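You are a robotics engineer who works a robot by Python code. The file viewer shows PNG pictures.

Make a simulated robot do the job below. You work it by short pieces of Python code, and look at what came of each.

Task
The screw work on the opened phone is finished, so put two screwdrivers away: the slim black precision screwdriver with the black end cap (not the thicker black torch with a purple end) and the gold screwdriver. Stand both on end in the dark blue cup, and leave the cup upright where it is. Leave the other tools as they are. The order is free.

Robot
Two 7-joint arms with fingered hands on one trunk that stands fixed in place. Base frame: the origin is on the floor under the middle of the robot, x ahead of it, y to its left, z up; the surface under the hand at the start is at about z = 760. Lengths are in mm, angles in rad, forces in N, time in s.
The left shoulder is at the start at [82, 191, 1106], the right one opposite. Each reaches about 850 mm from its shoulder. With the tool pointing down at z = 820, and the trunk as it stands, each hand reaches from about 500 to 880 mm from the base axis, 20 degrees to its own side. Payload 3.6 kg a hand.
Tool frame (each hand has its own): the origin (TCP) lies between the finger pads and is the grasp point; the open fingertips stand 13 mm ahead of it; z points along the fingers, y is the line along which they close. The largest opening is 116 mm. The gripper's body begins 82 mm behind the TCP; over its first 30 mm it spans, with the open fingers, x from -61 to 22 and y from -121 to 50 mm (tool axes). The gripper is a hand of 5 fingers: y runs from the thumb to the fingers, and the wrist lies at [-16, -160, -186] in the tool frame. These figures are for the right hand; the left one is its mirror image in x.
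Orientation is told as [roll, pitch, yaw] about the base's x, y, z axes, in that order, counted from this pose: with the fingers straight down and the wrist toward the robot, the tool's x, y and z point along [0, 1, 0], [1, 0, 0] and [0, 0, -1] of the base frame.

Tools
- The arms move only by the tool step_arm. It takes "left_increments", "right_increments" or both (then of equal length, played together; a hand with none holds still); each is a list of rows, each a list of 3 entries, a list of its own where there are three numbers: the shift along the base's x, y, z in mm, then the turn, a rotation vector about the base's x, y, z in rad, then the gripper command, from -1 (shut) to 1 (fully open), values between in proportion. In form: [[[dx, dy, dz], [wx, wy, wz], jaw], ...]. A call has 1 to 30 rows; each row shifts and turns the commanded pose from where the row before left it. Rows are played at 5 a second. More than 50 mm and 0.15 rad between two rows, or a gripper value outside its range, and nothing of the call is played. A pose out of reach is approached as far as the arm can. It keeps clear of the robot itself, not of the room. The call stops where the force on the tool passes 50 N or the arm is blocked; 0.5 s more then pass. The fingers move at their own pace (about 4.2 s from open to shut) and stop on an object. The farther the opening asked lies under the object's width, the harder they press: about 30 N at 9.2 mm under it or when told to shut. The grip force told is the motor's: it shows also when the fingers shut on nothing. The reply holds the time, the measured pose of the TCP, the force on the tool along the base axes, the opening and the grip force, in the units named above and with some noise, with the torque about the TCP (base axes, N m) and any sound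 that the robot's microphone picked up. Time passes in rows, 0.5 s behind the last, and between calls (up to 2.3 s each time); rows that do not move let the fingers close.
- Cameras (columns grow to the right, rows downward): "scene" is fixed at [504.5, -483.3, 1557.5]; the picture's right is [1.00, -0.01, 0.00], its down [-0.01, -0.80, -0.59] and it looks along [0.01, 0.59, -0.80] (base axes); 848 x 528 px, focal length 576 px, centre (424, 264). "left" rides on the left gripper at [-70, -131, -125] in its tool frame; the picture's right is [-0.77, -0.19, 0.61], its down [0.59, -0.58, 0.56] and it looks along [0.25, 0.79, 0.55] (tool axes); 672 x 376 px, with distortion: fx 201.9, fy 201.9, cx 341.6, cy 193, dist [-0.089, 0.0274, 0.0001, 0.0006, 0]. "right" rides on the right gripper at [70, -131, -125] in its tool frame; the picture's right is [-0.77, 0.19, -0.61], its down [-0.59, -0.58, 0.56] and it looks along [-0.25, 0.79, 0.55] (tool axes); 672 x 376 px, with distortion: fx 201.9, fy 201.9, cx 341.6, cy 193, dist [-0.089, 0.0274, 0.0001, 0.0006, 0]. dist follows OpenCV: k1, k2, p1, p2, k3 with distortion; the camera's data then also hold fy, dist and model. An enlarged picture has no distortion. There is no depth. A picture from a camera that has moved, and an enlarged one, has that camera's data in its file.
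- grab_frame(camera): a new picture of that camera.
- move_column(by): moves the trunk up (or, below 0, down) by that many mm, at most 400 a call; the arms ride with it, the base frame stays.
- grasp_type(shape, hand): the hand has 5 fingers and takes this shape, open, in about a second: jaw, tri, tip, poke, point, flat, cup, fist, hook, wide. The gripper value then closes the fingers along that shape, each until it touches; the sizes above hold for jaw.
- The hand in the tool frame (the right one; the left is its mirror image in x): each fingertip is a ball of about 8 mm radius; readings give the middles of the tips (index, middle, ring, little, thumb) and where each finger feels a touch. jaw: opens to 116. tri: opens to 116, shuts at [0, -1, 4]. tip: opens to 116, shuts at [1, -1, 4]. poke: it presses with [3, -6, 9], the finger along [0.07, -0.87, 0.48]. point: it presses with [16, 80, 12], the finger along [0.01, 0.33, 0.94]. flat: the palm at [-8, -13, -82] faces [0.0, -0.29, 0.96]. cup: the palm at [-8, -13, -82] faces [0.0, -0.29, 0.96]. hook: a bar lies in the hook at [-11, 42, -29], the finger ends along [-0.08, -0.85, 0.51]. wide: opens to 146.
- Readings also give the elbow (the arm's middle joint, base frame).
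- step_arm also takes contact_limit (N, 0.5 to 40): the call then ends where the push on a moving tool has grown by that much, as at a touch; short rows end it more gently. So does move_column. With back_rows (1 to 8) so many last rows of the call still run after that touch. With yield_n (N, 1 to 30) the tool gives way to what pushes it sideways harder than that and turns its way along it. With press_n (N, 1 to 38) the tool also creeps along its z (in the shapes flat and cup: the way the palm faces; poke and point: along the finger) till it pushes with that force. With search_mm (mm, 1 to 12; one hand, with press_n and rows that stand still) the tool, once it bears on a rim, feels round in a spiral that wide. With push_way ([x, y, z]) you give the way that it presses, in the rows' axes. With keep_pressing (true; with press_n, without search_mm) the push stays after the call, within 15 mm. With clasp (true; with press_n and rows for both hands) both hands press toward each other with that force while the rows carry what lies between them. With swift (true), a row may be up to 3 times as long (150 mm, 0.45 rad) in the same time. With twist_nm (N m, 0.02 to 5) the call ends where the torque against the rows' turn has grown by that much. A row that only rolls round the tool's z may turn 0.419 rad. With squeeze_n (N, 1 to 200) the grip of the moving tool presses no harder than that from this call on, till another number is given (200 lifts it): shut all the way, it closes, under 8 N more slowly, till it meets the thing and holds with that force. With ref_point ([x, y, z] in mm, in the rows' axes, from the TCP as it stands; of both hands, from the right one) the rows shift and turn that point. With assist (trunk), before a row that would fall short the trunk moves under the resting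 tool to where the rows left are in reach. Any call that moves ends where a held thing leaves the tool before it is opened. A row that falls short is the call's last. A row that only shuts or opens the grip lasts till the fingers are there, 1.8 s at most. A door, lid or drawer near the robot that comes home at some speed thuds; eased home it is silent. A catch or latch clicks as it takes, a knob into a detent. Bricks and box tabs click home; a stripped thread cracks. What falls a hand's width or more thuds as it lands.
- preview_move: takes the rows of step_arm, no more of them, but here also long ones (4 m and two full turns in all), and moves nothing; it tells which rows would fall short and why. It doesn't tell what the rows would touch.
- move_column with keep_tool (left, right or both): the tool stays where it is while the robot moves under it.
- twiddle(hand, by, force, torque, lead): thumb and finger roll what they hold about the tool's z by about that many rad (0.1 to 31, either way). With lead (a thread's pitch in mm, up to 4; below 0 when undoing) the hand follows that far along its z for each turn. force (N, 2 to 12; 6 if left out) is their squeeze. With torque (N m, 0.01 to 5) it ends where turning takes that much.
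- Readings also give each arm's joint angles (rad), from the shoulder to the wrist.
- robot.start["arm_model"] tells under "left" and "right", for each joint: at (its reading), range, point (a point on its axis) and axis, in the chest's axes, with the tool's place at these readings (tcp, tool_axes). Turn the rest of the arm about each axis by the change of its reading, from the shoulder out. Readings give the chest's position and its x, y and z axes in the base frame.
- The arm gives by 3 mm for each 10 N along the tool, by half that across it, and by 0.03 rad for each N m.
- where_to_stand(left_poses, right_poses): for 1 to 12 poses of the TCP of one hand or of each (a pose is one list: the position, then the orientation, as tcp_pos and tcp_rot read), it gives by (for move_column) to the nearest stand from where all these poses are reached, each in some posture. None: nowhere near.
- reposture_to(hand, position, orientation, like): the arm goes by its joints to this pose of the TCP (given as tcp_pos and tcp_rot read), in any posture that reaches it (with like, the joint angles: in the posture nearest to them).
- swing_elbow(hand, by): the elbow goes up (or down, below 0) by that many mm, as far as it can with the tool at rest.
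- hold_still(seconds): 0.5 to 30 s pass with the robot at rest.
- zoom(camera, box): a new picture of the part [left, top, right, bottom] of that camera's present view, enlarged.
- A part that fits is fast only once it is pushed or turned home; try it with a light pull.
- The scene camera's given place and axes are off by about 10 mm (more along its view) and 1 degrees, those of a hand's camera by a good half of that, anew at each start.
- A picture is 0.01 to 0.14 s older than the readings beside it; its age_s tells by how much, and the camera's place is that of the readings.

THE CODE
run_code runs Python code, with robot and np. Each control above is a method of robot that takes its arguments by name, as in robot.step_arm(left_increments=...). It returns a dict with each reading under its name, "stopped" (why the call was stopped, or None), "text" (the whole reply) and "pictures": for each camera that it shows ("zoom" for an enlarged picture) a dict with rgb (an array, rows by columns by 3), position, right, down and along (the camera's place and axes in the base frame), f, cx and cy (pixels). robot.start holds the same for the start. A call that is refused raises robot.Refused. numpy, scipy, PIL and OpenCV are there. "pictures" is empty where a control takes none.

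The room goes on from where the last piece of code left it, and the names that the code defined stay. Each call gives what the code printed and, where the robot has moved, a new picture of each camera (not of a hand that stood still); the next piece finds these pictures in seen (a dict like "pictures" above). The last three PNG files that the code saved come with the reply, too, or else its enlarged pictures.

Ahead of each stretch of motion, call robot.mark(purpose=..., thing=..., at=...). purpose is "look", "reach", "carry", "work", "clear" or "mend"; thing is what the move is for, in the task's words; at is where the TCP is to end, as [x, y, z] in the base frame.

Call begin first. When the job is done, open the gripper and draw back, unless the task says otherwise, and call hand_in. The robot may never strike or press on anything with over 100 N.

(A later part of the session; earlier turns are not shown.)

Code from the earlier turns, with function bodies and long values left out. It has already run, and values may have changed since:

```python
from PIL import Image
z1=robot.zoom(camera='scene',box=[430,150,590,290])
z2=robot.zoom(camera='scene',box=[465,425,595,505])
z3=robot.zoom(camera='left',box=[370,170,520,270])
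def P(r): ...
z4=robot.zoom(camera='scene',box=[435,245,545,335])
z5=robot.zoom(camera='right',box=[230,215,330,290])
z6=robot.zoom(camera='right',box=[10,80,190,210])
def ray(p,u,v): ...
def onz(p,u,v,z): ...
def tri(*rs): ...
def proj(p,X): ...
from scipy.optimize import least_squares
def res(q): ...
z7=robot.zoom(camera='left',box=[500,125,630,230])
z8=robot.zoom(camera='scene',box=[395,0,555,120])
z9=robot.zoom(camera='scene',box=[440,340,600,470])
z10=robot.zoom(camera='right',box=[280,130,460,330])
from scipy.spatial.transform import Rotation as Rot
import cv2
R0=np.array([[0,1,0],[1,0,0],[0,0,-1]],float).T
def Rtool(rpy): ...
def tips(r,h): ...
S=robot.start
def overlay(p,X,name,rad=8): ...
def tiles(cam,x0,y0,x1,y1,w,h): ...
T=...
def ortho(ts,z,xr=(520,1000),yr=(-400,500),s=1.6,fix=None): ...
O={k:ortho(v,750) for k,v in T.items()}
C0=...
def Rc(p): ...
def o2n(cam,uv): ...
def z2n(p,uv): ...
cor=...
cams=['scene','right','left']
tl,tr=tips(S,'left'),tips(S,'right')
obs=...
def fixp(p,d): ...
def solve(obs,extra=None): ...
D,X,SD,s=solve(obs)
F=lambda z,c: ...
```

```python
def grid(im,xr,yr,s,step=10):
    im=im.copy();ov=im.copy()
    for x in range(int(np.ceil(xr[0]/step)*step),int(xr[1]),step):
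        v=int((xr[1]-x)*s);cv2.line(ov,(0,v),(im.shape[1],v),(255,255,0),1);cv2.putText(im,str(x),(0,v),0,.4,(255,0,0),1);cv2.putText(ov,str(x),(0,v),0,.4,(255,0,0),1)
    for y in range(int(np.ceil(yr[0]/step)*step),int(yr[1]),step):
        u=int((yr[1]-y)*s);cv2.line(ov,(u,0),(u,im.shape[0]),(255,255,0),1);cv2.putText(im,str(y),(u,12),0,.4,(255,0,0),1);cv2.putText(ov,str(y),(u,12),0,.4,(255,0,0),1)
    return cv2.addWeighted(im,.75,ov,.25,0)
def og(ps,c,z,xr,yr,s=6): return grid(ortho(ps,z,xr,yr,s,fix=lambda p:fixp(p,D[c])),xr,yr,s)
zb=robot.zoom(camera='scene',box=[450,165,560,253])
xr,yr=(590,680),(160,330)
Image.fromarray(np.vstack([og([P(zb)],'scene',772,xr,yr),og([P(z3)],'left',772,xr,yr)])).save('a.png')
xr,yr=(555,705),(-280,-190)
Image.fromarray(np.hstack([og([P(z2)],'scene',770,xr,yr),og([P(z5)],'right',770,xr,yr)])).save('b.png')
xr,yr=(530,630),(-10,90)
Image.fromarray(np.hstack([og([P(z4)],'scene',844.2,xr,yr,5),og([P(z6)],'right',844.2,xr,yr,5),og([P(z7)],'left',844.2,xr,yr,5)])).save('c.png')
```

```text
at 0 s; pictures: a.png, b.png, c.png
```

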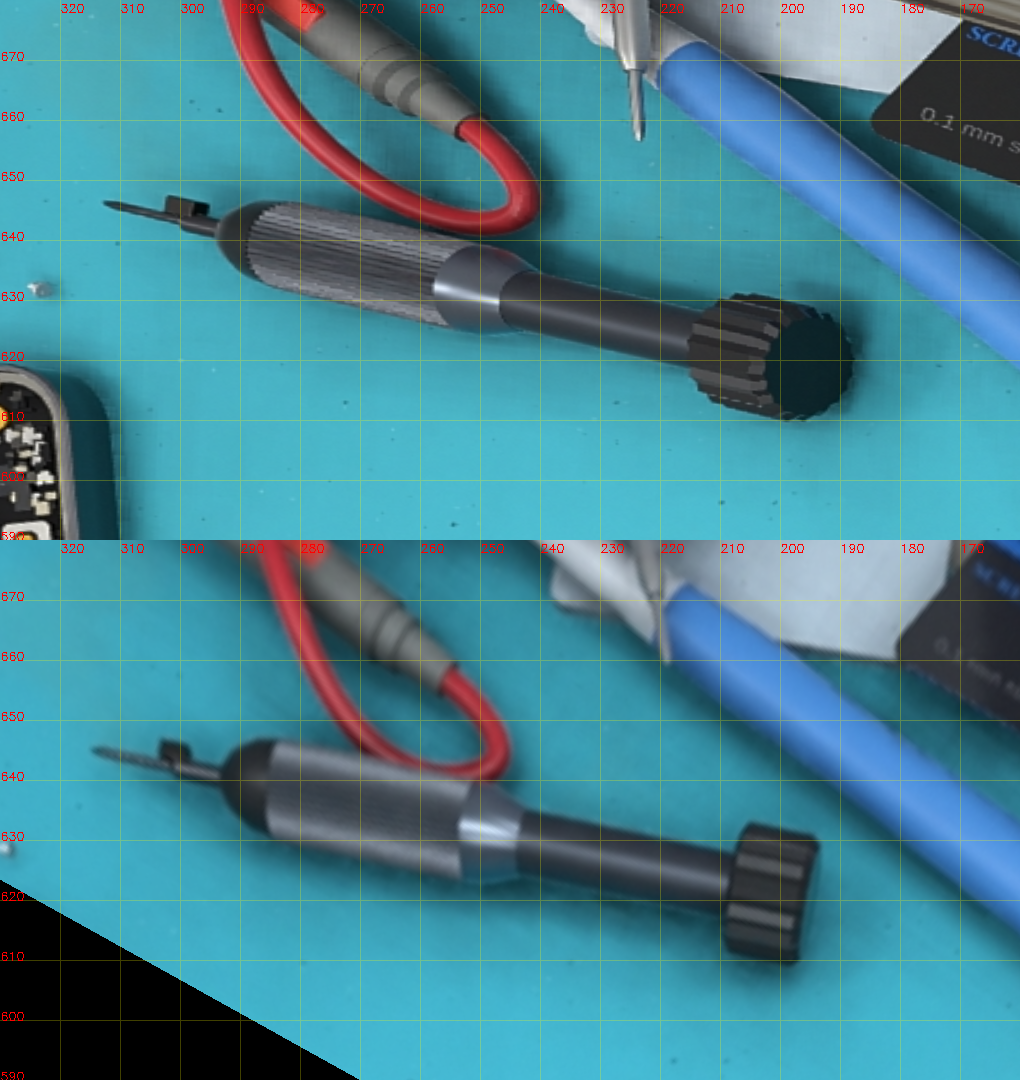

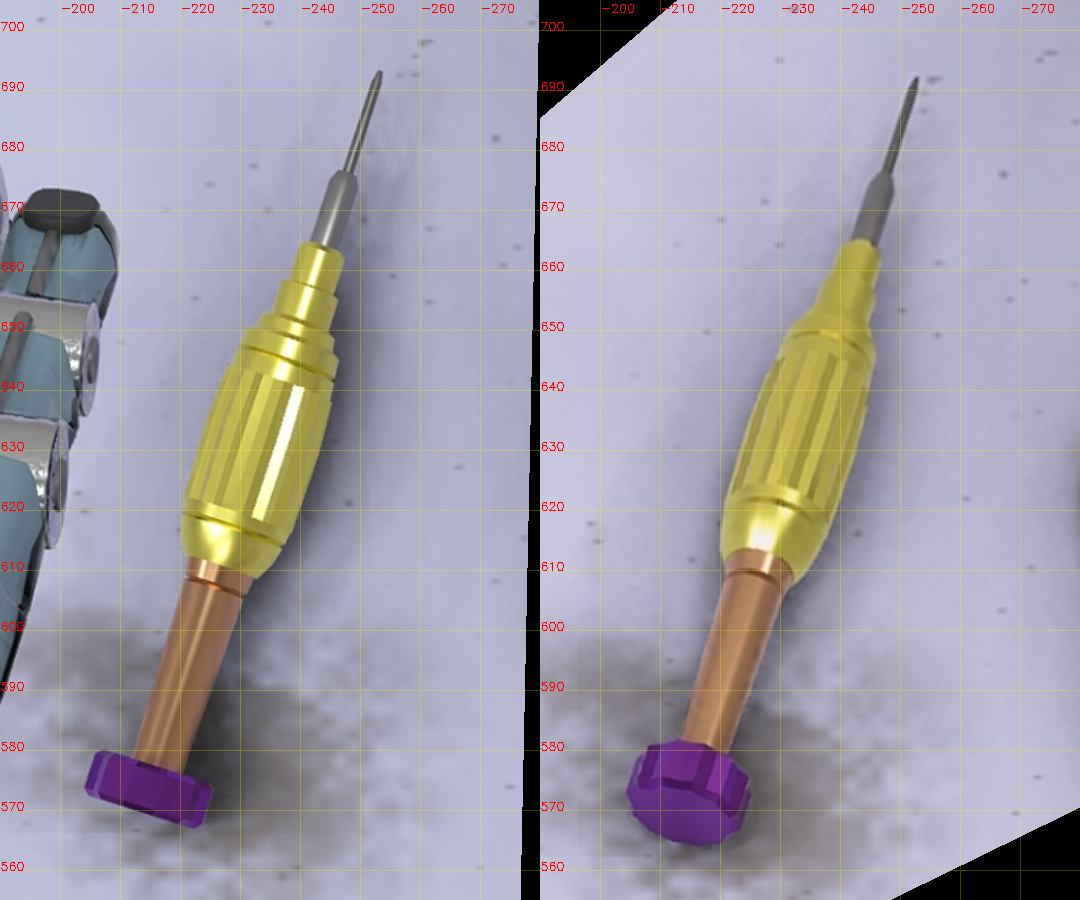

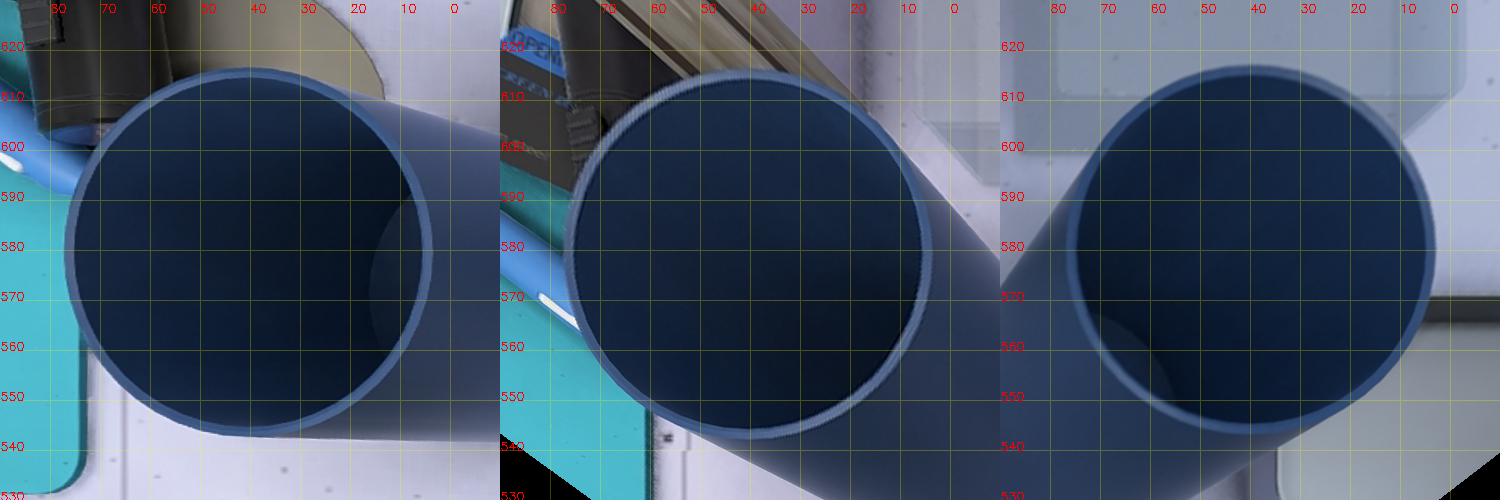

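```python
from scipy.spatial.transform import Slerp
from scipy.interpolate import PchipInterpolator
def Rz(d): return Rot.from_euler('z',d,degrees=True).as_matrix()
def Ry(d): return Rot.from_euler('y',d,degrees=True).as_matrix()
def Rx(d): return Rot.from_euler('x',d,degrees=True).as_matrix()
def rpy(R): return Rot.from_matrix(R@R0.T).as_euler('xyz')
last=dict(S)
def pose(h,r=None):
    r=r or last; return np.array(r[h+'_tcp_pos'],float),Rtool(r[h+'_tcp_rot'])
def legs(h,wps,j=0):
    p,R=pose(h);rows=[]
    for q,Q in wps:
        rows.append([list(map(float,np.array(q)-p)),list(map(float,Rot.from_matrix(Q@R.T).as_rotvec())),j]);p,R=np.array(q,float),Q
    return rows
Rg=Rz(72.3)@R0; Rb=Rz(-12.9)@R0
for psi in (-20,0,20):
    Rp=Rz(psi)@Rx(90)@R0
    print('R',psi,robot.preview_move(right_increments=legs('right',[([594,-221.5,820],Rg),([594,-221.5,774],Rg),([594,-221.5,860],Rg),([580,25,985],Rp),([580,25,868],Rp)]))['text'])
    Rp=Rz(-psi)@Rx(-90)@R0
    print('L',-psi,robot.preview_move(left_increments=legs('left',[([626,226,820],Rb),([626,226,776],Rb),([620,226,880],Rb),([580,55,985],Rp),([580,55,868],Rp)]))['text'])
def fk(h,q,r=None):
    m=S['arm_model'][h];r=r or last
    Rr=np.eye(3);t=np.zeros(3);pts=[]
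    for a,p,q0,qq in zip(m['axis'],m['point'],m['at'],q):
        p=np.array(p);pts.append(Rr@p+t)
        Q=Rot.from_rotvec(np.array(a)*(qq-q0)).as_matrix()
        t=t+Rr@(p-Q@p);Rr=Rr@Q
    Cc=np.array(r['chest axes']).T;c=np.array(r['chest position'])
    return c+Cc@(Rr@np.array(m['tcp'])+t),Cc@Rr@np.array(m['tool_axes']).T,c+np.array(pts)@Cc.T
def ik(h,p,R,q0):
    rg=np.array(S['arm_model'][h]['range'])
    def f(q):
        a,B,_=fk(h,q);return np.r_[a-p,300*Rot.from_matrix(B@R.T).as_rotvec(),2*(q-q0)]
    s=least_squares(f,np.clip(q0,rg[:,0]+.01,rg[:,1]-.01),bounds=(rg[:,0],rg[:,1]));return s.x,np.linalg.norm(s.fun[:6])
for h,w in (('right',[([594,-221.5,774],Rg),([580,25,985],Rx(90)@R0),([580,25,868],Rx(90)@R0)]),('left',[([626,226,776],Rb),([580,55,985],Rx(-90)@R0),([580,55,868],Rx(-90)@R0)])):
    q=np.array(S[h+'_joint angles'])
    for p,R in w:
        q,e=ik(h,np.array(p),R,q);print(h,q,round(e,1),fk(h,q)[2][[3,5]].round().tolist())
```

```text
R -20 every row is in reach
right fingertips at the last pose, as now bent (base frame): [[644.0, 7.0, 877.0], [644.0, 7.0, 858.0], [643.0, 2.0, 840.0], [636.0, -16.0, 824.0], [519.0, 52.0, 868.0]]
L 20 every row is in reach
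left fingertips at the last pose, as now bent (base frame): [[644.0, 74.0, 876.0], [644.0, 73.0, 857.0], [642.0, 78.0, 839.0], [635.0, 97.0, 823.0], [519.0, 29.0, 867.0]]
R 0 every row is in reach
right fingertips at the last pose, as now bent (base frame): [[647.0, 30.0, 877.0], [647.0, 30.0, 858.0], [647.0, 25.0, 840.0], [647.0, 5.0, 824.0], [514.0, 29.0, 868.0]]
L 0 every row is in reach
left fingertips at the last pose, as now bent (base frame): [[646.0, 51.0, 876.0], [646.0, 51.0, 857.0], [646.0, 56.0, 839.0], [646.0, 76.0, 823.0], [513.0, 52.0, 867.0]]
R 20 every row is in reach
right fingertips at the last pose, as now bent (base frame): [[641.0, 52.0, 877.0], [641.0, 52.0, 858.0], [643.0, 48.0, 840.0], [650.0, 29.0, 824.0], [516.0, 6.0, 868.0]]
L -20 every row is in reach
left fingertips at the last pose, as now bent (base frame): [[640.0, 28.0, 876.0], [640.0, 28.0, 857.0], [642.0, 33.0, 839.0], [649.0, 52.0, 823.0], [516.0, 75.0, 867.0]]
right [ 0.75   0.631  0.046  1.157  1.358 -1.551 -1.228] 0.1 [[277.0, -347.0, 916.0], [561.0, -379.0, 960.0]]
right [ 0.514 -0.401  0.38   2.021  0.787 -1.236  0.599] 0.1 [[181.0, -66.0, 836.0], [420.0, -161.0, 969.0]]
right [ 0.373 -0.401  0.419  1.759  1.021 -1.099  0.216] 0.0 [[146.0, -73.0, 822.0], [420.0, -161.0, 852.0]]
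left [ 0.495  0.577 -0.066  1.755  0.568 -1.16   0.094] 0.0 [[210.0, 346.0, 865.0], [474.0, 278.0, 962.0]]
left [ 0.416  0.08   0.242  2.007  1.09  -1.032  0.83 ] 0.0 [[180.0, 213.0, 809.0], [420.0, 241.0, 969.0]]
left [ 0.296 -0.008  0.259  1.747  1.311 -0.946  0.361] 0.0 [[140.0, 191.0, 797.0], [420.0, 241.0, 852.0]]
at 0 s; pictures: scene
```

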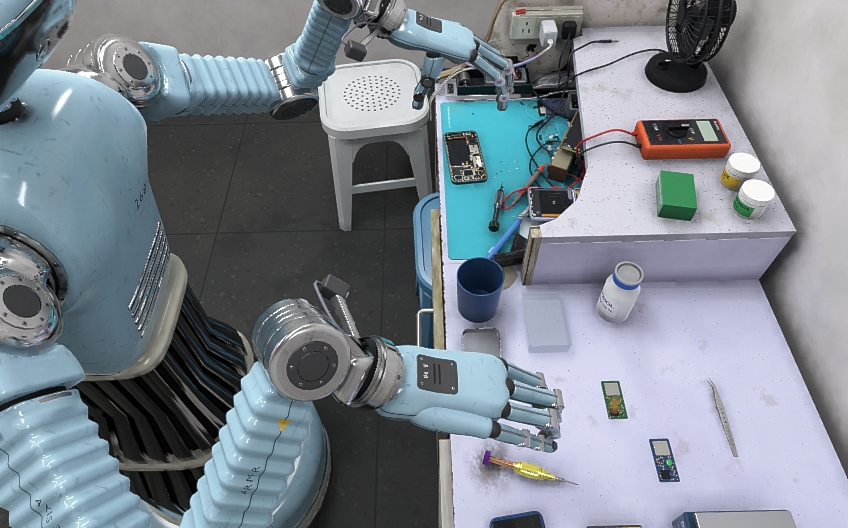

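```python
robot.mark(purpose='reach',thing='gold screwdriver',at=[594,-221.5,774])
last=robot.grasp_type(shape='tri',hand='right');print(last['text'])
```

```text
time_s: 0.9
left_tcp_pos: [555.9, 278.5, 990.1]
left_tcp_rot: [0.001, 0.001, -0.001]
left_wrist_force: [0.5, -0.8, -0.9]
left_torque: [-0.01, 0.01, 0.01]
left_grip_width: 115.8
left_gripper_force: 0.0
left_shape: jaw
left_fingertips: [[-9.6, 65.8, 4.9], [10.3, 66.4, 4.4], [28.2, 66.4, 0.4], [44.3, 66.2, -20.2], [0.3, -66.8, 4.0]]
left_joint angles: [0.709, 0.799, 0.194, 2.145, 0.719, -1.827, 0.422]
left_elbow: [253.4, 395.0, 945.5]
right_tcp_pos: [551.4, -229.6, 962.4]
right_tcp_rot: [-0.001, 0.001, 0.0]
right_wrist_force: [-1.0, 0.2, -0.3]
right_torque: [0.01, -0.01, -0.01]
right_grip_width: 106.9
right_gripper_force: 0.1
right_shape: tri
right_fingertips: [[10.7, 66.6, 5.1], [-9.7, 66.3, 4.6], [-25.6, -25.0, -47.3], [-36.9, -27.4, -52.7], [-0.1, -66.5, 4.7]]
right_joint angles: [0.71, 0.988, -0.103, 2.227, 0.761, -1.658, 0.745]
right_elbow: [243.3, -426.5, 979.9]
trunk travel left (down, up): [-299.0, 463.0]
chest position: [48.9, 0.5, 1106.8]
chest axes: [[0.9869, 0.0001, -0.1611], [-0.0001, 1.0, 0.0], [0.1611, 0.0, 0.9869]]
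at 1 s; pictures: scene
```

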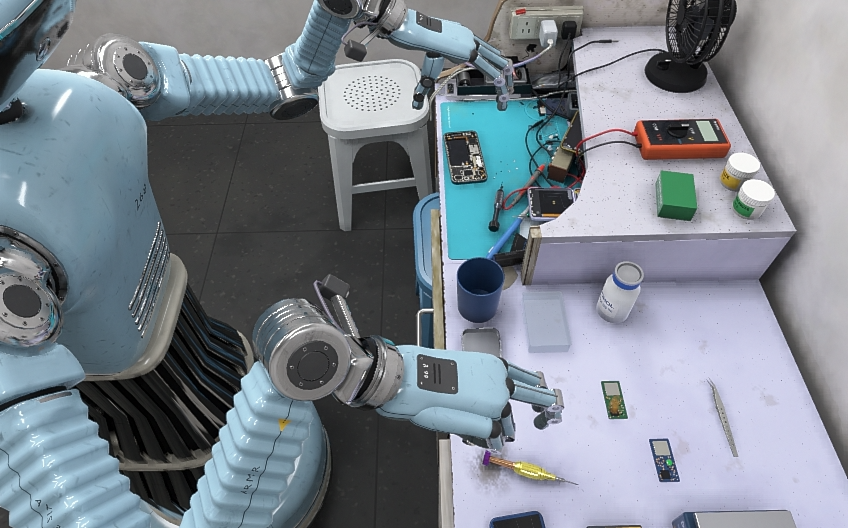

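```python
def jw(w): return float(np.clip(2*w/116-1,-1,1))
def path(h,wps,jaw,v=30,w=0.11,start=None):
    p0,R0_=start or pose(h)
    ps=[p0]+[np.array(a,float) for a,_ in wps];Rs=[R0_]+[b for _,b in wps]
    t=[0]
    for i in range(1,len(ps)):
        t.append(t[-1]+max(np.linalg.norm(ps[i]-ps[i-1])/v,Rot.from_matrix(Rs[i]@Rs[i-1].T).magnitude()/w,1e-3))
    t=np.array(t);fp=PchipInterpolator(t,np.array(ps));fr=Slerp(t,Rot.from_matrix(Rs))
    n=int(np.ceil(t[-1]))+2
    wt=np.minimum(1,np.minimum(np.arange(1,n+1),np.arange(n,0,-1))/3);u=np.clip(np.r_[0,np.cumsum(wt)]/wt.sum()*t[-1],0,t[-1])
    Pp=fp(u);RR=fr(u)
    return [[(Pp[i+1]-Pp[i]).tolist(),(RR[i+1]*RR[i].inv()).as_rotvec().tolist(),float(jaw(i/(n-1)) if callable(jaw) else jaw)] for i in range(n)]
def show(h,r):
    o='left' if h=='right' else 'right'
    print('\n'.join(l for l in r['text'].split('\n') if not l.startswith((o+'_','chest axes','trunk'))))
def go(h,rows,**k):
    global last
    last=robot.step_arm(**{h+'_increments':rows},**k);show(h,last);return last
def still(j,n=1): return [[[0,0,0],[0,0,0],j] for _ in range(n)]
rows=path('right',[([590,-222,850],Rz(60)@R0),([594.5,-221.7,803],Rg)],jw(40))
print(len(rows),robot.preview_move(right_increments=rows)['text'])
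r1=go('right',rows)
g1=robot.zoom(camera='right',box=[270,150,420,250]);g2=robot.zoom(camera='scene',box=[440,400,600,510])
overlay(F(g1,'right'),tips(last,'right'),'a.png');overlay(F(g2,'scene'),tips(last,'right'),'b.png')
```

```text
14 every row is in reach
right fingertips at the last pose, as now bent (base frame): [[606.0, -156.0, 798.0], [625.0, -162.0, 798.0], [612.0, -255.0, 850.0], [622.0, -261.0, 860.0], [575.0, -285.0, 799.0]]
time_s: 4.4
right_tcp_pos: [595.3, -221.1, 802.4]
right_tcp_rot: [0.005, -0.002, 1.262]
right_wrist_force: [1.1, 0.0, 0.9]
right_torque: [0.0, -0.01, 0.0]
right_grip_width: 38.7
right_gripper_force: 0.2
right_shape: tri
right_fingertips: [[9.2, 28.6, 5.0], [-9.9, 27.6, 3.9], [-24.7, -27.4, -50.6], [-37.2, -28.7, -59.6], [0.6, -27.2, 4.3]]
right_joint angles: [0.784, 0.806, -0.188, 1.206, 1.6, -1.424, -1.147]
right_elbow: [271.7, -382.5, 949.3]
right joints allow a turn about the tool's z of: [3.316, -0.524]
chest position: [48.9, 0.5, 1106.8]
at 4 s; pictures: scene, right, a.png, b.png
```

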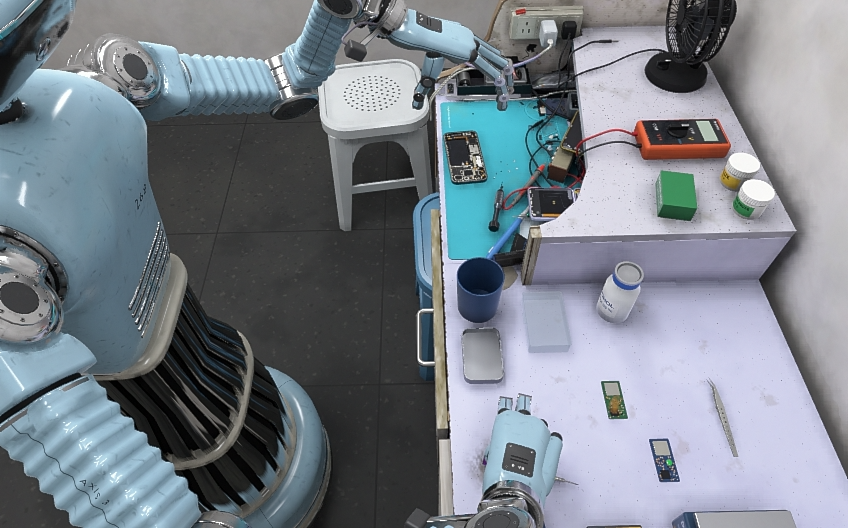

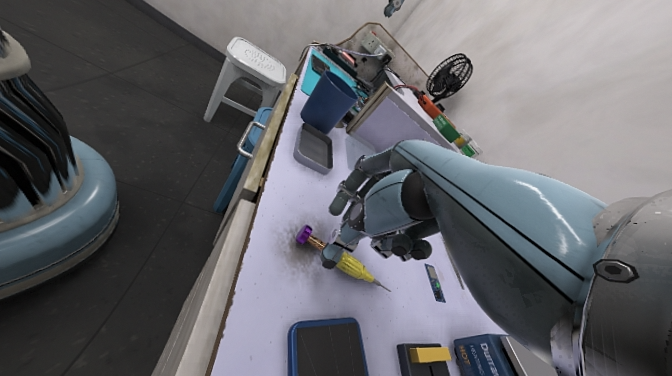

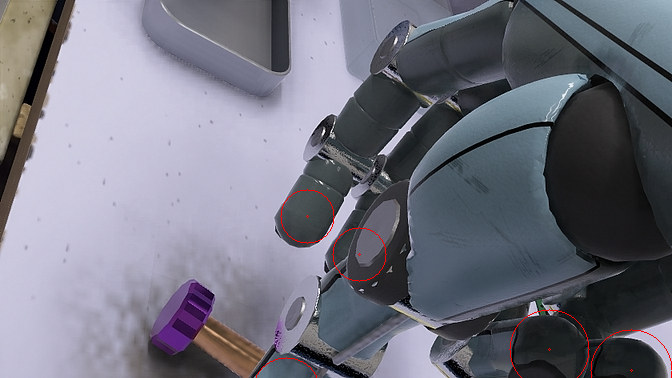

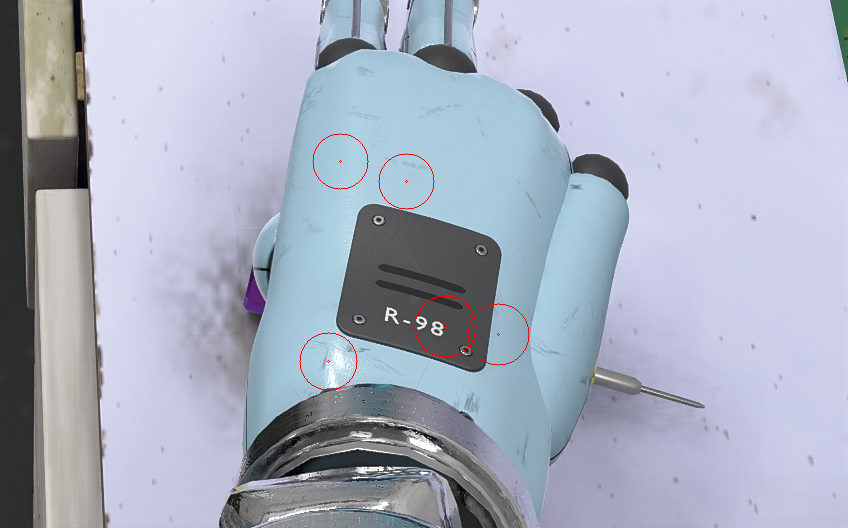

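```python
g3=robot.zoom(camera='right',box=[280,215,410,300])
overlay(F(g3,'right'),np.array([[693.4,-252.9,768.4],[573.5,-214.8,769.6],[610.5,-227,770.4],[663.8,-243.7,770.8]]),'a.png',rad=1)
g4=robot.zoom(camera='right',box=[285,55,415,140])
th=np.linspace(0,2*np.pi,24,endpoint=False)
rim=np.c_[579.7+37*np.cos(th),40.2+37*np.sin(th),np.full(24,844.2)]
overlay(F(g4,'right'),np.vstack([rim,X['p1'],X['p2'],X['p3']]),'b.png',rad=.5)
print(proj(F(g3,'right'),np.array([[693.4,-252.9,768.4],[573.5,-214.8,769.6]])),proj(F(g4,'right'),np.array([X['cup'],X['p1']])))
```

```text
[[536.186 330.174]
 [161.447  75.783]] [[300.66  142.569]
 [490.926 140.251]]
at 4 s; pictures: a.png, b.png
```

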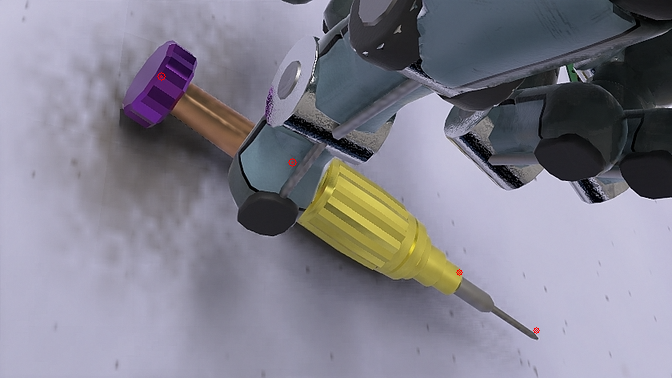

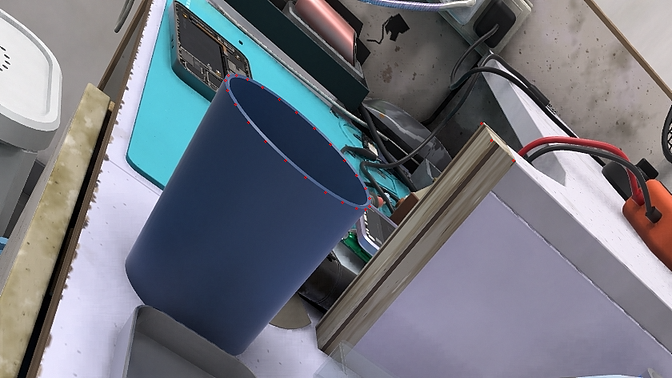

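```python
pg3,pg4,pg1=P(g3),P(g4),P(g1)
obs+=[('right',pg3,'gtip2',z2n(pg3,(537,338)),.002),('scene',C0['scene'],'gtip2',z2n(P(z2),(739,392)),.0005),('right',C0['right'],'gtip2',z2n(P(z5),(471,73)),.0015),
('right',pg3,'gcap',z2n(pg3,(159,84)),.002),('scene',C0['scene'],'gcap',z2n(P(z2),(142,217)),.0005),('right',C0['right'],'gcap',z2n(P(z5),(253,274)),.0015),
('right',pg4,'p1',z2n(pg4,(513,163)),.002),('right',pg4,'cup',z2n(pg4,(295.5,142)),.004),('right',pg1,tips(r1,'right')[0],z2n(pg1,(305,216)),.006)]
D,X,SD,s=solve(obs);print(D,s.cost)
for n in ('gtip2','gcap','cup','btip','gb1','s3','p1','grtip'): print(n,X[n],SD[n])
```

```text
{'scene': array([ -6.315, -15.282,  -5.51 ,   0.002,  -0.012,   0.015]), 'right': array([ 2.029,  1.341,  0.913,  0.001, -0.006, -0.012]), 'left': array([-5.249,  0.434, -2.861,  0.005, -0.002,  0.007])} 52.04230801696305
gtip2 [ 694.787 -253.303  766.992] [0.941 0.84  1.667]
gcap [ 574.34  -215.223  767.838] [0.597 0.7   1.574]
cup [580.479  40.779 842.017] [0.792 1.2   1.51 ]
btip [648.033 318.624 764.365] [1.904 2.911 2.785]
gb1 [785.187 -99.946 758.102] [1.293 1.158 1.852]
s3 [634.45  334.469 759.773] [1.806 2.882 2.239]
p1 [659.548  80.55  885.083] [1.022 1.384 1.472]
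grtip [656.071 220.294 773.84 ] [1.393 2.172 1.989]
at 4 s; pictures: none, as the robot has not moved
```

```python
for o,rr in zip(obs,s.fun[:2*len(obs)].reshape(-1,2)):
    if np.abs(rr).max()>2: print(o[0],o[2],rr)
dg=X['gtip2']-X['gcap'];dg/=np.linalg.norm(dg)
G=X['gcap']+dg*22.0;G[2]=772.0;print(G,np.degrees(np.arctan2(dg[1],dg[0])))
robot.mark(purpose='reach',thing='gold screwdriver',at=G.tolist())
r2=go('right',path('right',[(G,Rg)],jw(32),v=6),contact_limit=5)
```

```text
right p1 [-12.201 -10.152]
[ 595.316 -221.855  772.   ] -17.544790765625546
time_s: 6.3
right_tcp_pos: [595.8, -222.0, 773.6]
right_tcp_rot: [-0.004, -0.005, 1.261]
right_wrist_force: [-0.5, -0.2, 1.7]
right_torque: [0.08, 0.0, -0.02]
right_grip_width: 33.6
right_gripper_force: 0.0
right_shape: tri
right_fingertips: [[8.6, 23.9, 4.2], [-10.1, 24.1, 4.3], [-24.7, -27.4, -50.6], [-37.2, -28.7, -59.6], [-0.4, -23.7, 4.4]]
right_touch: [[12.6, 21.6, 13.9], -, -, -, -]
right_joint angles: [0.761, 0.775, -0.194, 1.152, 1.588, -1.393, -1.22]
right_elbow: [271.1, -375.1, 942.2]
right joints allow a turn about the tool's z of: [3.316, -0.349]
chest position: [48.7, 0.6, 1106.9]
at 6 s; pictures: scene, right
```

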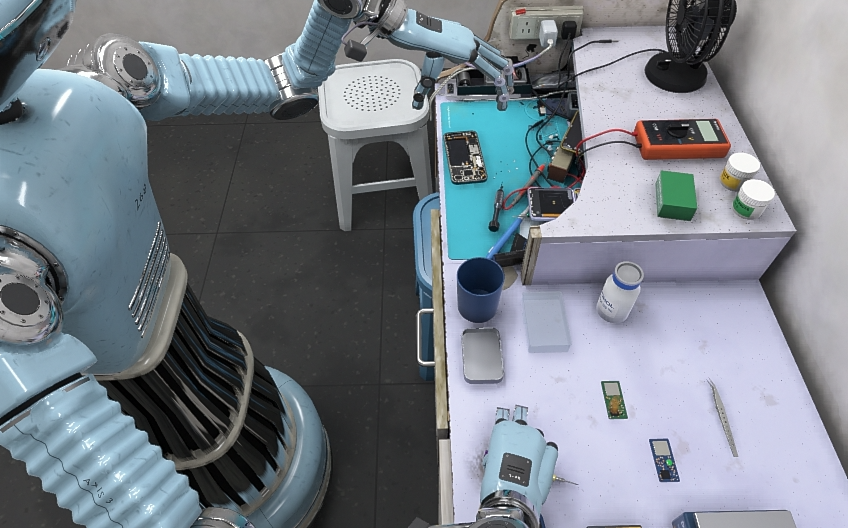

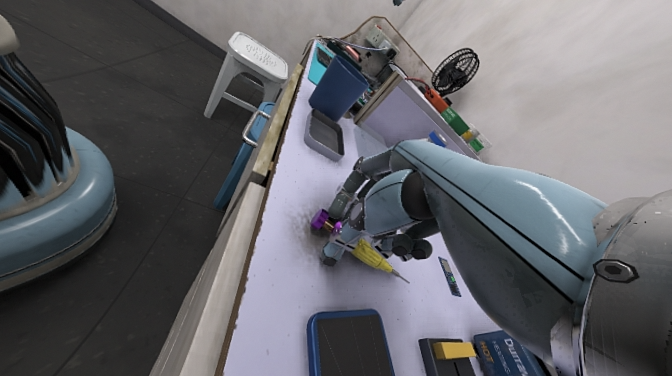

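```python
r3=go('right',[[[-0.7,0.2,1.5],[0,0,0],jw(28)]]+still(-1,2),squeeze_n=18)
g5=robot.zoom(camera='right',box=[285,190,425,290])
```

```text
time_s: 8.6
right_tcp_pos: [594.7, -223.5, 774.0]
right_tcp_rot: [-0.004, -0.003, 1.261]
right_wrist_force: [-0.9, -0.4, 0.0]
right_mean force: [0.42, 0.3, 0.11]
right_torque: [0.0, -0.02, -0.01]
right_grip_width: 5.2
right_gripper_force: 18.2
right_shape: tri
right_fingertips: [[9.4, 5.0, 4.4], [-10.5, 6.8, 4.6], [-25.4, -26.4, -60.4], [-37.1, -28.1, -68.6], [-0.6, -14.1, 2.8]]
right_touch: [[8.7, 1.5, 4.3], [-10.4, 1.6, 4.2], -, -, [0.1, -8.8, 3.4]]
right_joint angles: [0.757, 0.778, -0.192, 1.159, 1.588, -1.393, -1.216]
right_elbow: [272.8, -378.5, 939.1]
right joints allow a turn about the tool's z of: [3.316, -0.349]
chest position: [49.0, 0.5, 1106.8]
at 9 s; pictures: scene, right, 077_zoom.png
```

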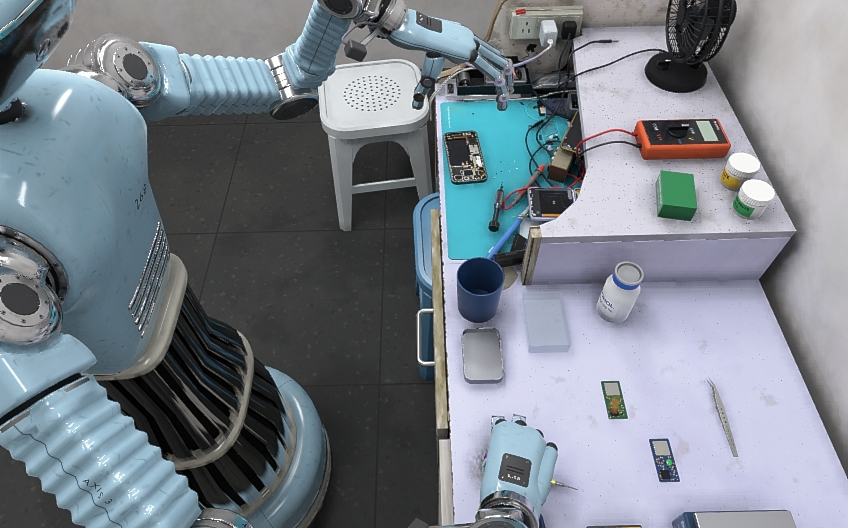

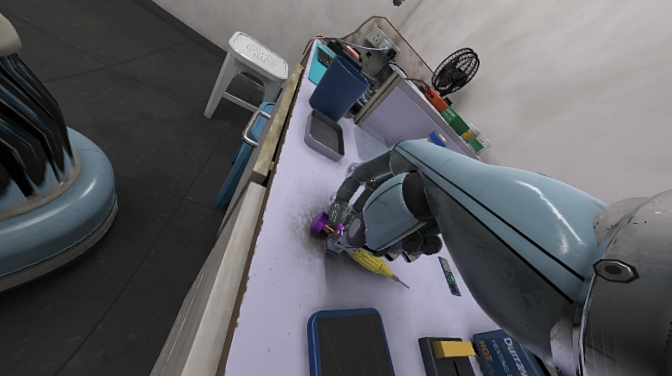

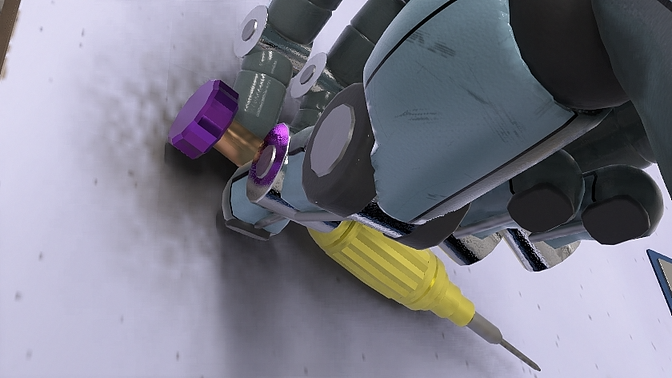

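```python
obs=[o for o in obs if not(o[1] is pg4 and isinstance(o[2],str) and o[2]=='p1')]
ex=lambda X:[(X['gb1'][2]-761)/.7,(X['gcap'][2]-770)/.7]
D,X,SD,s=solve(obs,ex);print(s.cost)
for n in ('gtip2','gcap','cup','btip','s3','p1','grtip'): print(n,X[n],SD[n])
Rpg=Rz(20)@Rx(90)@R0
sl=Slerp([0,1],Rot.from_matrix([Rg,Rpg]));M=lambda t:sl(t).as_matrix()
p,R=pose('right')
rows=path('right',[(p+[0,0,45],R),([594,-185,900],M(.35)),([592,-80,968],M(.78)),([590,21.6,974],Rpg)],-1,v=28,w=.1)
print(len(rows),robot.preview_move(right_increments=rows)['text'])
def trace(h,rows,pt):
    p,R=pose(h);o=[]
    for a,b,_ in rows:
        p=p+a;R=Rot.from_rotvec(b).as_matrix()@R;o.append(p+R@pt)
    return np.array(o)
tt=trace('right',rows,np.array([-106,-4,5.]));print(tt.round().tolist())
near=np.hypot(tt[:,0]-580,tt[:,1]-40)<65
assert tt[near,2].min()>858
robot.mark(purpose='carry',thing='gold screwdriver',at=[590,21.6,870])
r4=go('right',rows)
g6=robot.zoom(camera='right',box=[290,180,490,330]);g7=robot.zoom(camera='scene',box=[420,190,600,330])
```

```text
11.333690205731095
gtip2 [ 694.486 -254.395  768.751] [0.872 0.795 1.065]
gcap [ 574.309 -216.23   769.655] [0.554 0.607 0.629]
cup [580.147  38.654 844.666] [0.766 0.912 1.02 ]
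btip [647.829 314.603 767.905] [1.851 2.331 2.299]
s3 [634.477 330.536 762.973] [1.756 2.215 1.493]
p1 [658.169  77.935 887.998] [0.926 1.056 1.042]
grtip [655.85  216.834 777.289] [1.346 1.688 1.499]
22 every row is in reach
right fingertips at the last pose, as now bent (base frame): [[594.0, 28.0, 983.0], [594.0, 30.0, 964.0], [585.0, -43.0, 949.0], [587.0, -51.0, 937.0], [575.0, 20.0, 974.0]]
[[694.0, -260.0, 779.0], [694.0, -260.0, 799.0], [694.0, -261.0, 818.0], [692.0, -261.0, 825.0], [689.0, -259.0, 830.0], [685.0, -255.0, 834.0], [681.0, -248.0, 837.0], [676.0, -240.0, 839.0], [670.0, -232.0, 841.0], [665.0, -222.0, 844.0], [658.0, -210.0, 848.0], [652.0, -197.0, 852.0], [645.0, -181.0, 857.0], [637.0, -163.0, 861.0], [630.0, -144.0, 864.0], [622.0, -123.0, 866.0], [615.0, -100.0, 866.0], [607.0, -74.0, 866.0], [599.0, -44.0, 867.0], [592.0, -10.0, 867.0], [587.0, 13.0, 868.0], [585.0, 25.0, 868.0]]
time_s: 11.7
right_tcp_pos: [591.6, -128.2, 949.4]
right_tcp_rot: [0.986, -0.176, 0.686]
right_wrist_force: [-1.2, 0.4, -1.0]
right_torque: [0.03, -0.02, -0.01]
right_grip_width: 7.1
right_gripper_force: 0.1
right_shape: tri
right_fingertips: [[9.1, 3.6, 4.4], [-9.9, 2.8, 3.9], [-24.7, -26.9, -52.7], [-36.2, -28.9, -61.9], [-0.1, -10.3, 3.4]]
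right_joint angles: [0.787, 0.698, -0.016, 1.267, 1.897, -1.36, -0.145]
right_elbow: [281.5, -359.7, 936.7]
right joints allow a turn about the tool's z of: [2.094, -0.524]
chest position: [49.1, 0.8, 1106.8]
heard: thud
stopped in row 15 (right hand): the held thing left the tool; the commanded pose is now the measured one
at 13 s; pictures: scene, right, 081_zoom.png, 082_zoom.png
```

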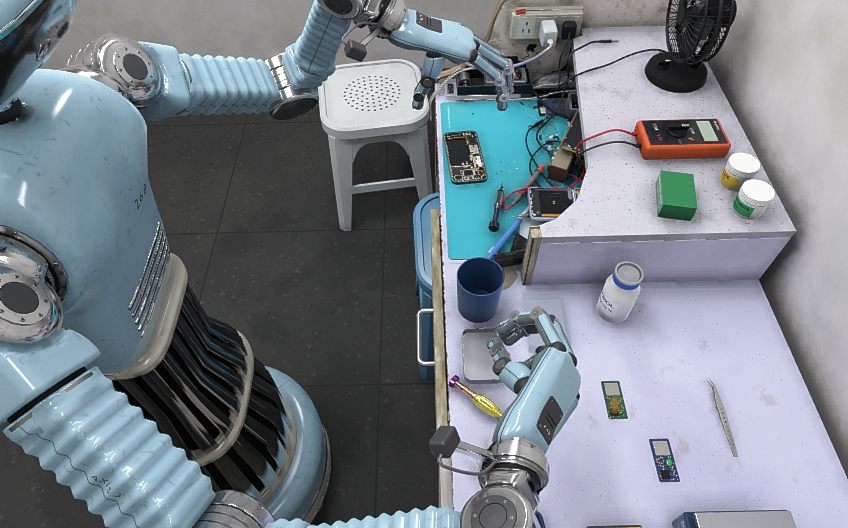

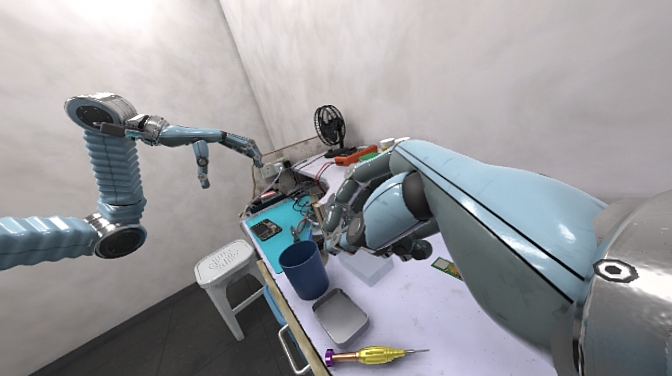

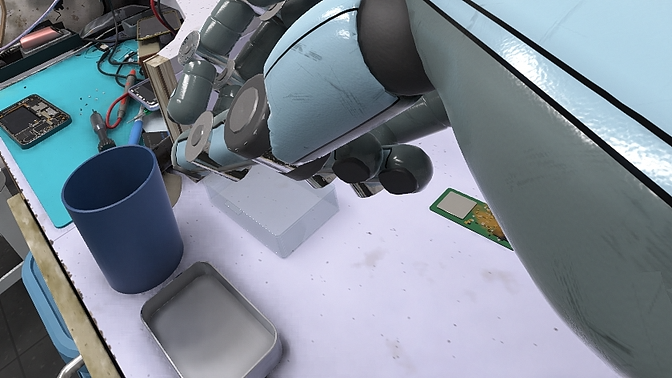

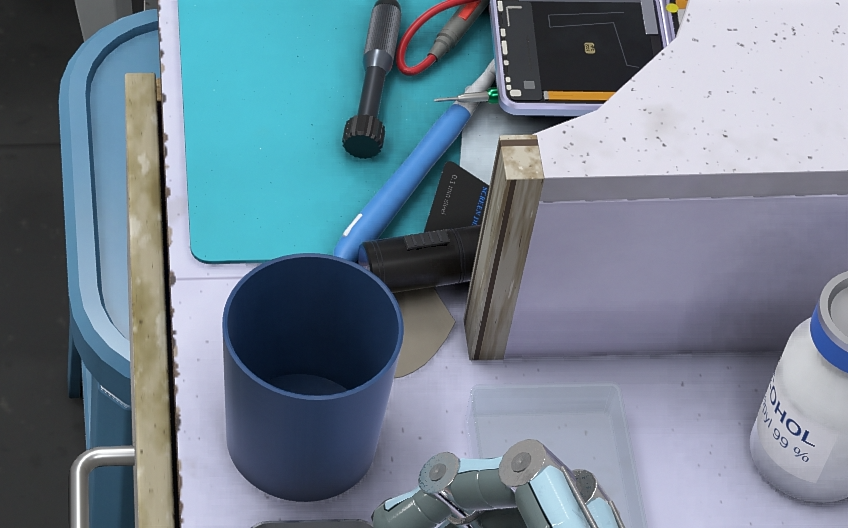

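```python
h1=robot.zoom(camera='scene',box=[430,315,570,435]);h2=robot.zoom(camera='right',box=[305,310,445,376])
for n,uv in (('cap',(454,381)),('handle',(487,406))): print(n,onz(F(seen['scene'],'scene'),*uv,770))
xr,yr=(515,655),(-220,-10)
Image.fromarray(np.vstack([og([P(h1)],'scene',770,xr,yr,4),og([P(h2)],'right',770,xr,yr,4)])).save('a.png')
Image.fromarray(P(h1)['rgb']).save('b.png');Image.fromarray(P(h2)['rgb']).save('c.png')
```

```text
cap [ 534.544 -100.3    770.   ]
handle [ 580.854 -140.946  770.   ]
at 13 s; pictures: a.png, b.png, c.png
```

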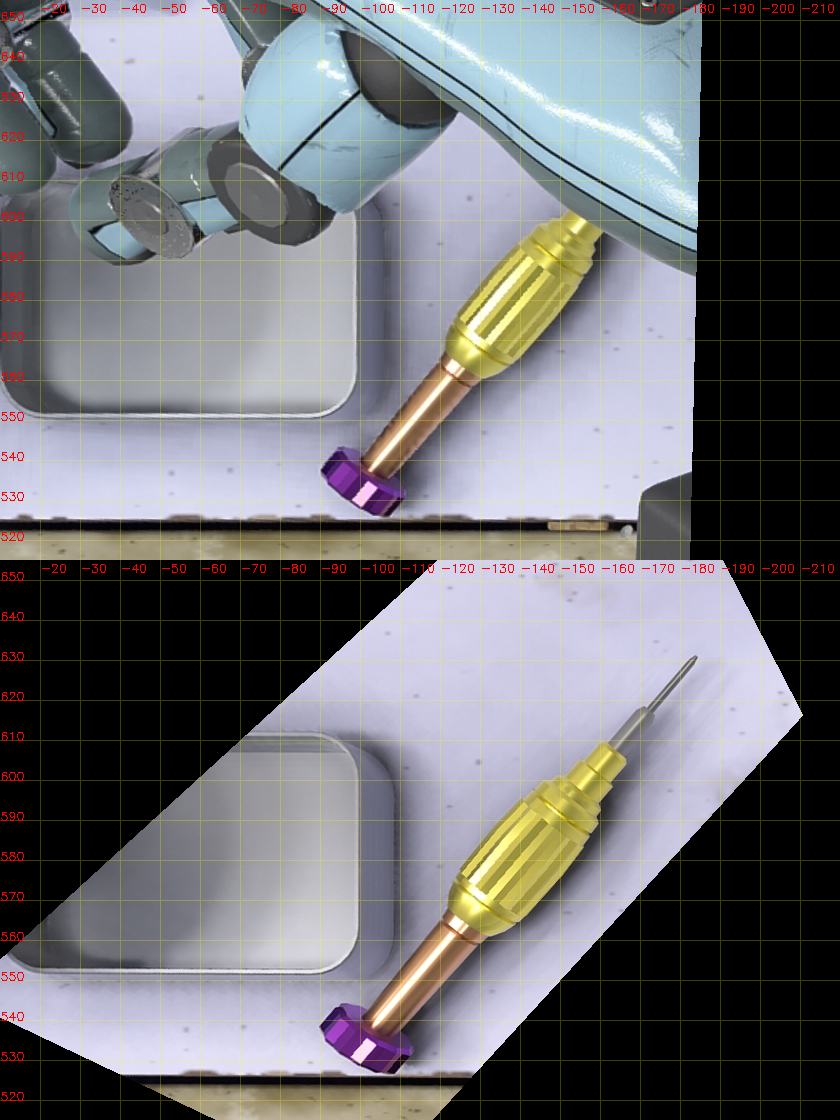

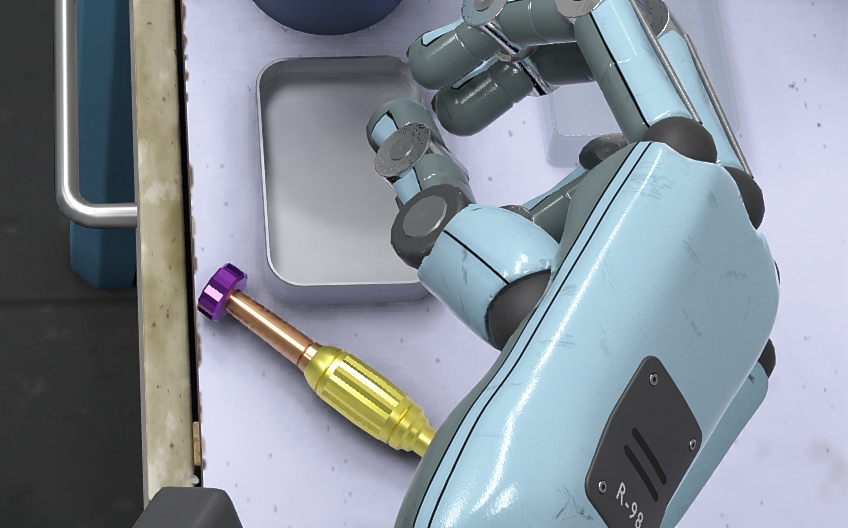

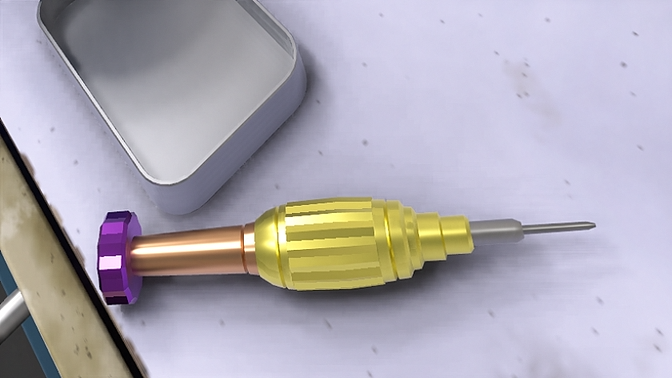

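```python
def intool(r,h,p,uv,axis=0,val=0):
    o,d=ray(p,*uv);t,R=pose(h,r);o=R.T@(o-t);d=R.T@d;return o+d*(val-o[axis])/d[axis]
print('index DIP, PIP at w=39',intool(r1,'right',F(g1,'right'),(320,137),0,19),intool(r1,'right',F(g1,'right'),(391,47),0,21))
capc=tri(ray(F(h1,'scene'),222,292),ray(F(h2,'right'),120,258));neck=tri(ray(F(h1,'scene'),313,359),ray(F(h2,'right'),262,249));tipg=onz(F(h2,'right'),596,225,768.7)
print(capc,neck,tipg)
dg=tipg-capc[0];dg/=np.linalg.norm(dg);yaw=np.degrees(np.arctan2(dg[1],dg[0]))+90
Rg2=Rz(yaw)@R0;G2=capc[0]+dg*61-1.0*Rg2[:,1];G2[2]=774.5;print(G2,yaw)
rows=path('right',[([583,-141,850],Rg2),(G2+[0,0,22],Rg2)],jw(29))
print(len(rows),robot.preview_move(right_increments=rows)['text'])
robot.mark(purpose='mend',thing='gold screwdriver',at=G2.tolist())
r5=go('right',rows)
h3=robot.zoom(camera='right',box=[260,185,410,285])
overlay(F(h3,'right'),np.array([capc[0],neck[0],tipg]),'a.png',rad=1)
```

```text
index DIP, PIP at w=39 [ 19.    43.18 -10.52] [ 21.     53.153 -41.493]
(array([535.231, -97.697, 763.131]), [np.float64(0.24648436683106523), np.float64(0.2464843668309564)]) (array([ 565.403, -124.461,  764.626]), [np.float64(1.2514144272594954), np.float64(1.2514144272594958)]) [ 631.675 -183.799  768.7  ]
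[ 580.027 -139.03   774.5  ] 48.24272524587404
13 every row is in reach
right fingertips at the last pose, as now bent (base frame): [[575.0, -131.0, 793.0], [588.0, -143.0, 793.0], [581.0, -175.0, 849.0], [588.0, -185.0, 858.0], [570.0, -150.0, 793.0]]
time_s: 15.7
right_tcp_pos: [579.5, -140.0, 797.0]
right_tcp_rot: [0.005, -0.003, 0.841]
right_wrist_force: [0.4, -0.1, 0.3]
right_torque: [-0.01, 0.0, 0.04]
right_grip_width: 28.4
right_gripper_force: 0.0
right_shape: tri
right_fingertips: [[10.3, 22.1, 5.8], [-8.7, 22.6, 4.0], [-25.1, -26.8, -50.8], [-35.5, -29.3, -59.9], [0.8, -22.6, 4.1]]
right_joint angles: [0.597, 0.806, -0.295, 1.745, 1.194, -1.061, -0.349]
right_elbow: [231.7, -394.0, 917.0]
right joints allow a turn about the tool's z of: [2.793, -1.222]
chest position: [48.9, 0.5, 1106.8]
at 16 s; pictures: scene, right, a.png
```

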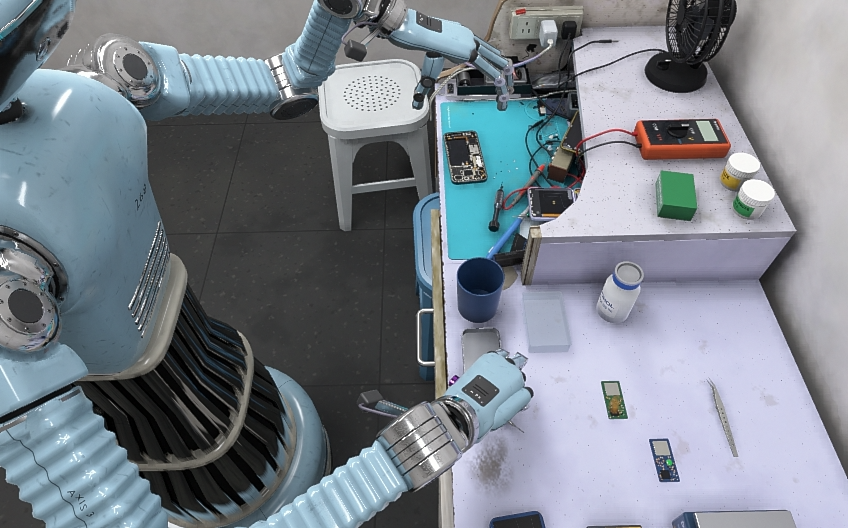

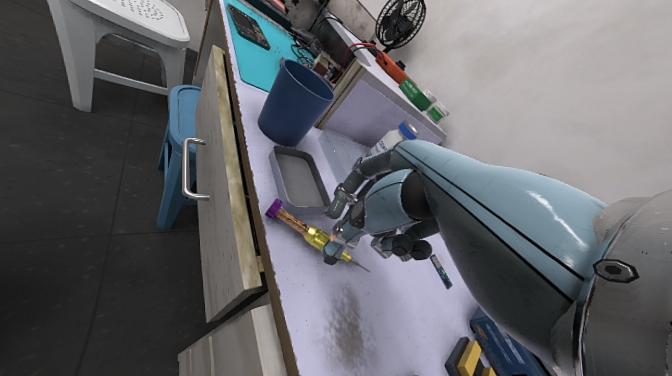

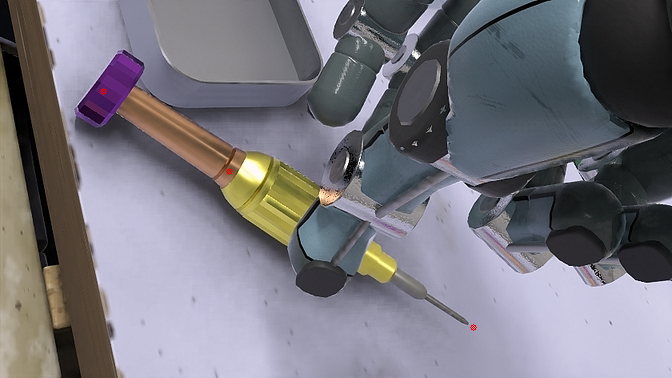

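```python
f3=F(h3,'right')
c_,n_,t_=onz(f3,109,88,770),onz(f3,236,172,769.6),onz(f3,469,324,768.7);print(c_,n_,t_,np.linalg.norm(t_-c_))
print('scene',onz(F(h1,'scene'),222,292,770),onz(F(h1,'scene'),313,359,769.6))
print('tin rim',onz(f3,250,82,776.5),onz(f3,290,82,776.5),'tin foot',onz(f3,250,108,760))
dg=t_-c_;dg/=np.linalg.norm(dg);print(np.degrees(np.arctan2(dg[1],dg[0]))+90,c_+61*dg)
h4=robot.zoom(camera='scene',box=[430,330,570,450])
```

```text
[ 533.15  -101.067  770.   ] [ 563.689 -127.044  769.6  ] [ 630.213 -182.701  768.7  ] 126.83379699077607
scene [ 534.651 -100.884  770.   ] [ 564.048 -125.741  769.6  ]
tin rim [ 572.965 -102.676  776.5  ] [ 588.073 -102.45   776.5  ] tin foot [ 584.131 -101.844  760.   ]
49.934622016591334 [ 579.832 -140.328  769.375]
at 16 s; pictures: 090_zoom.png
```

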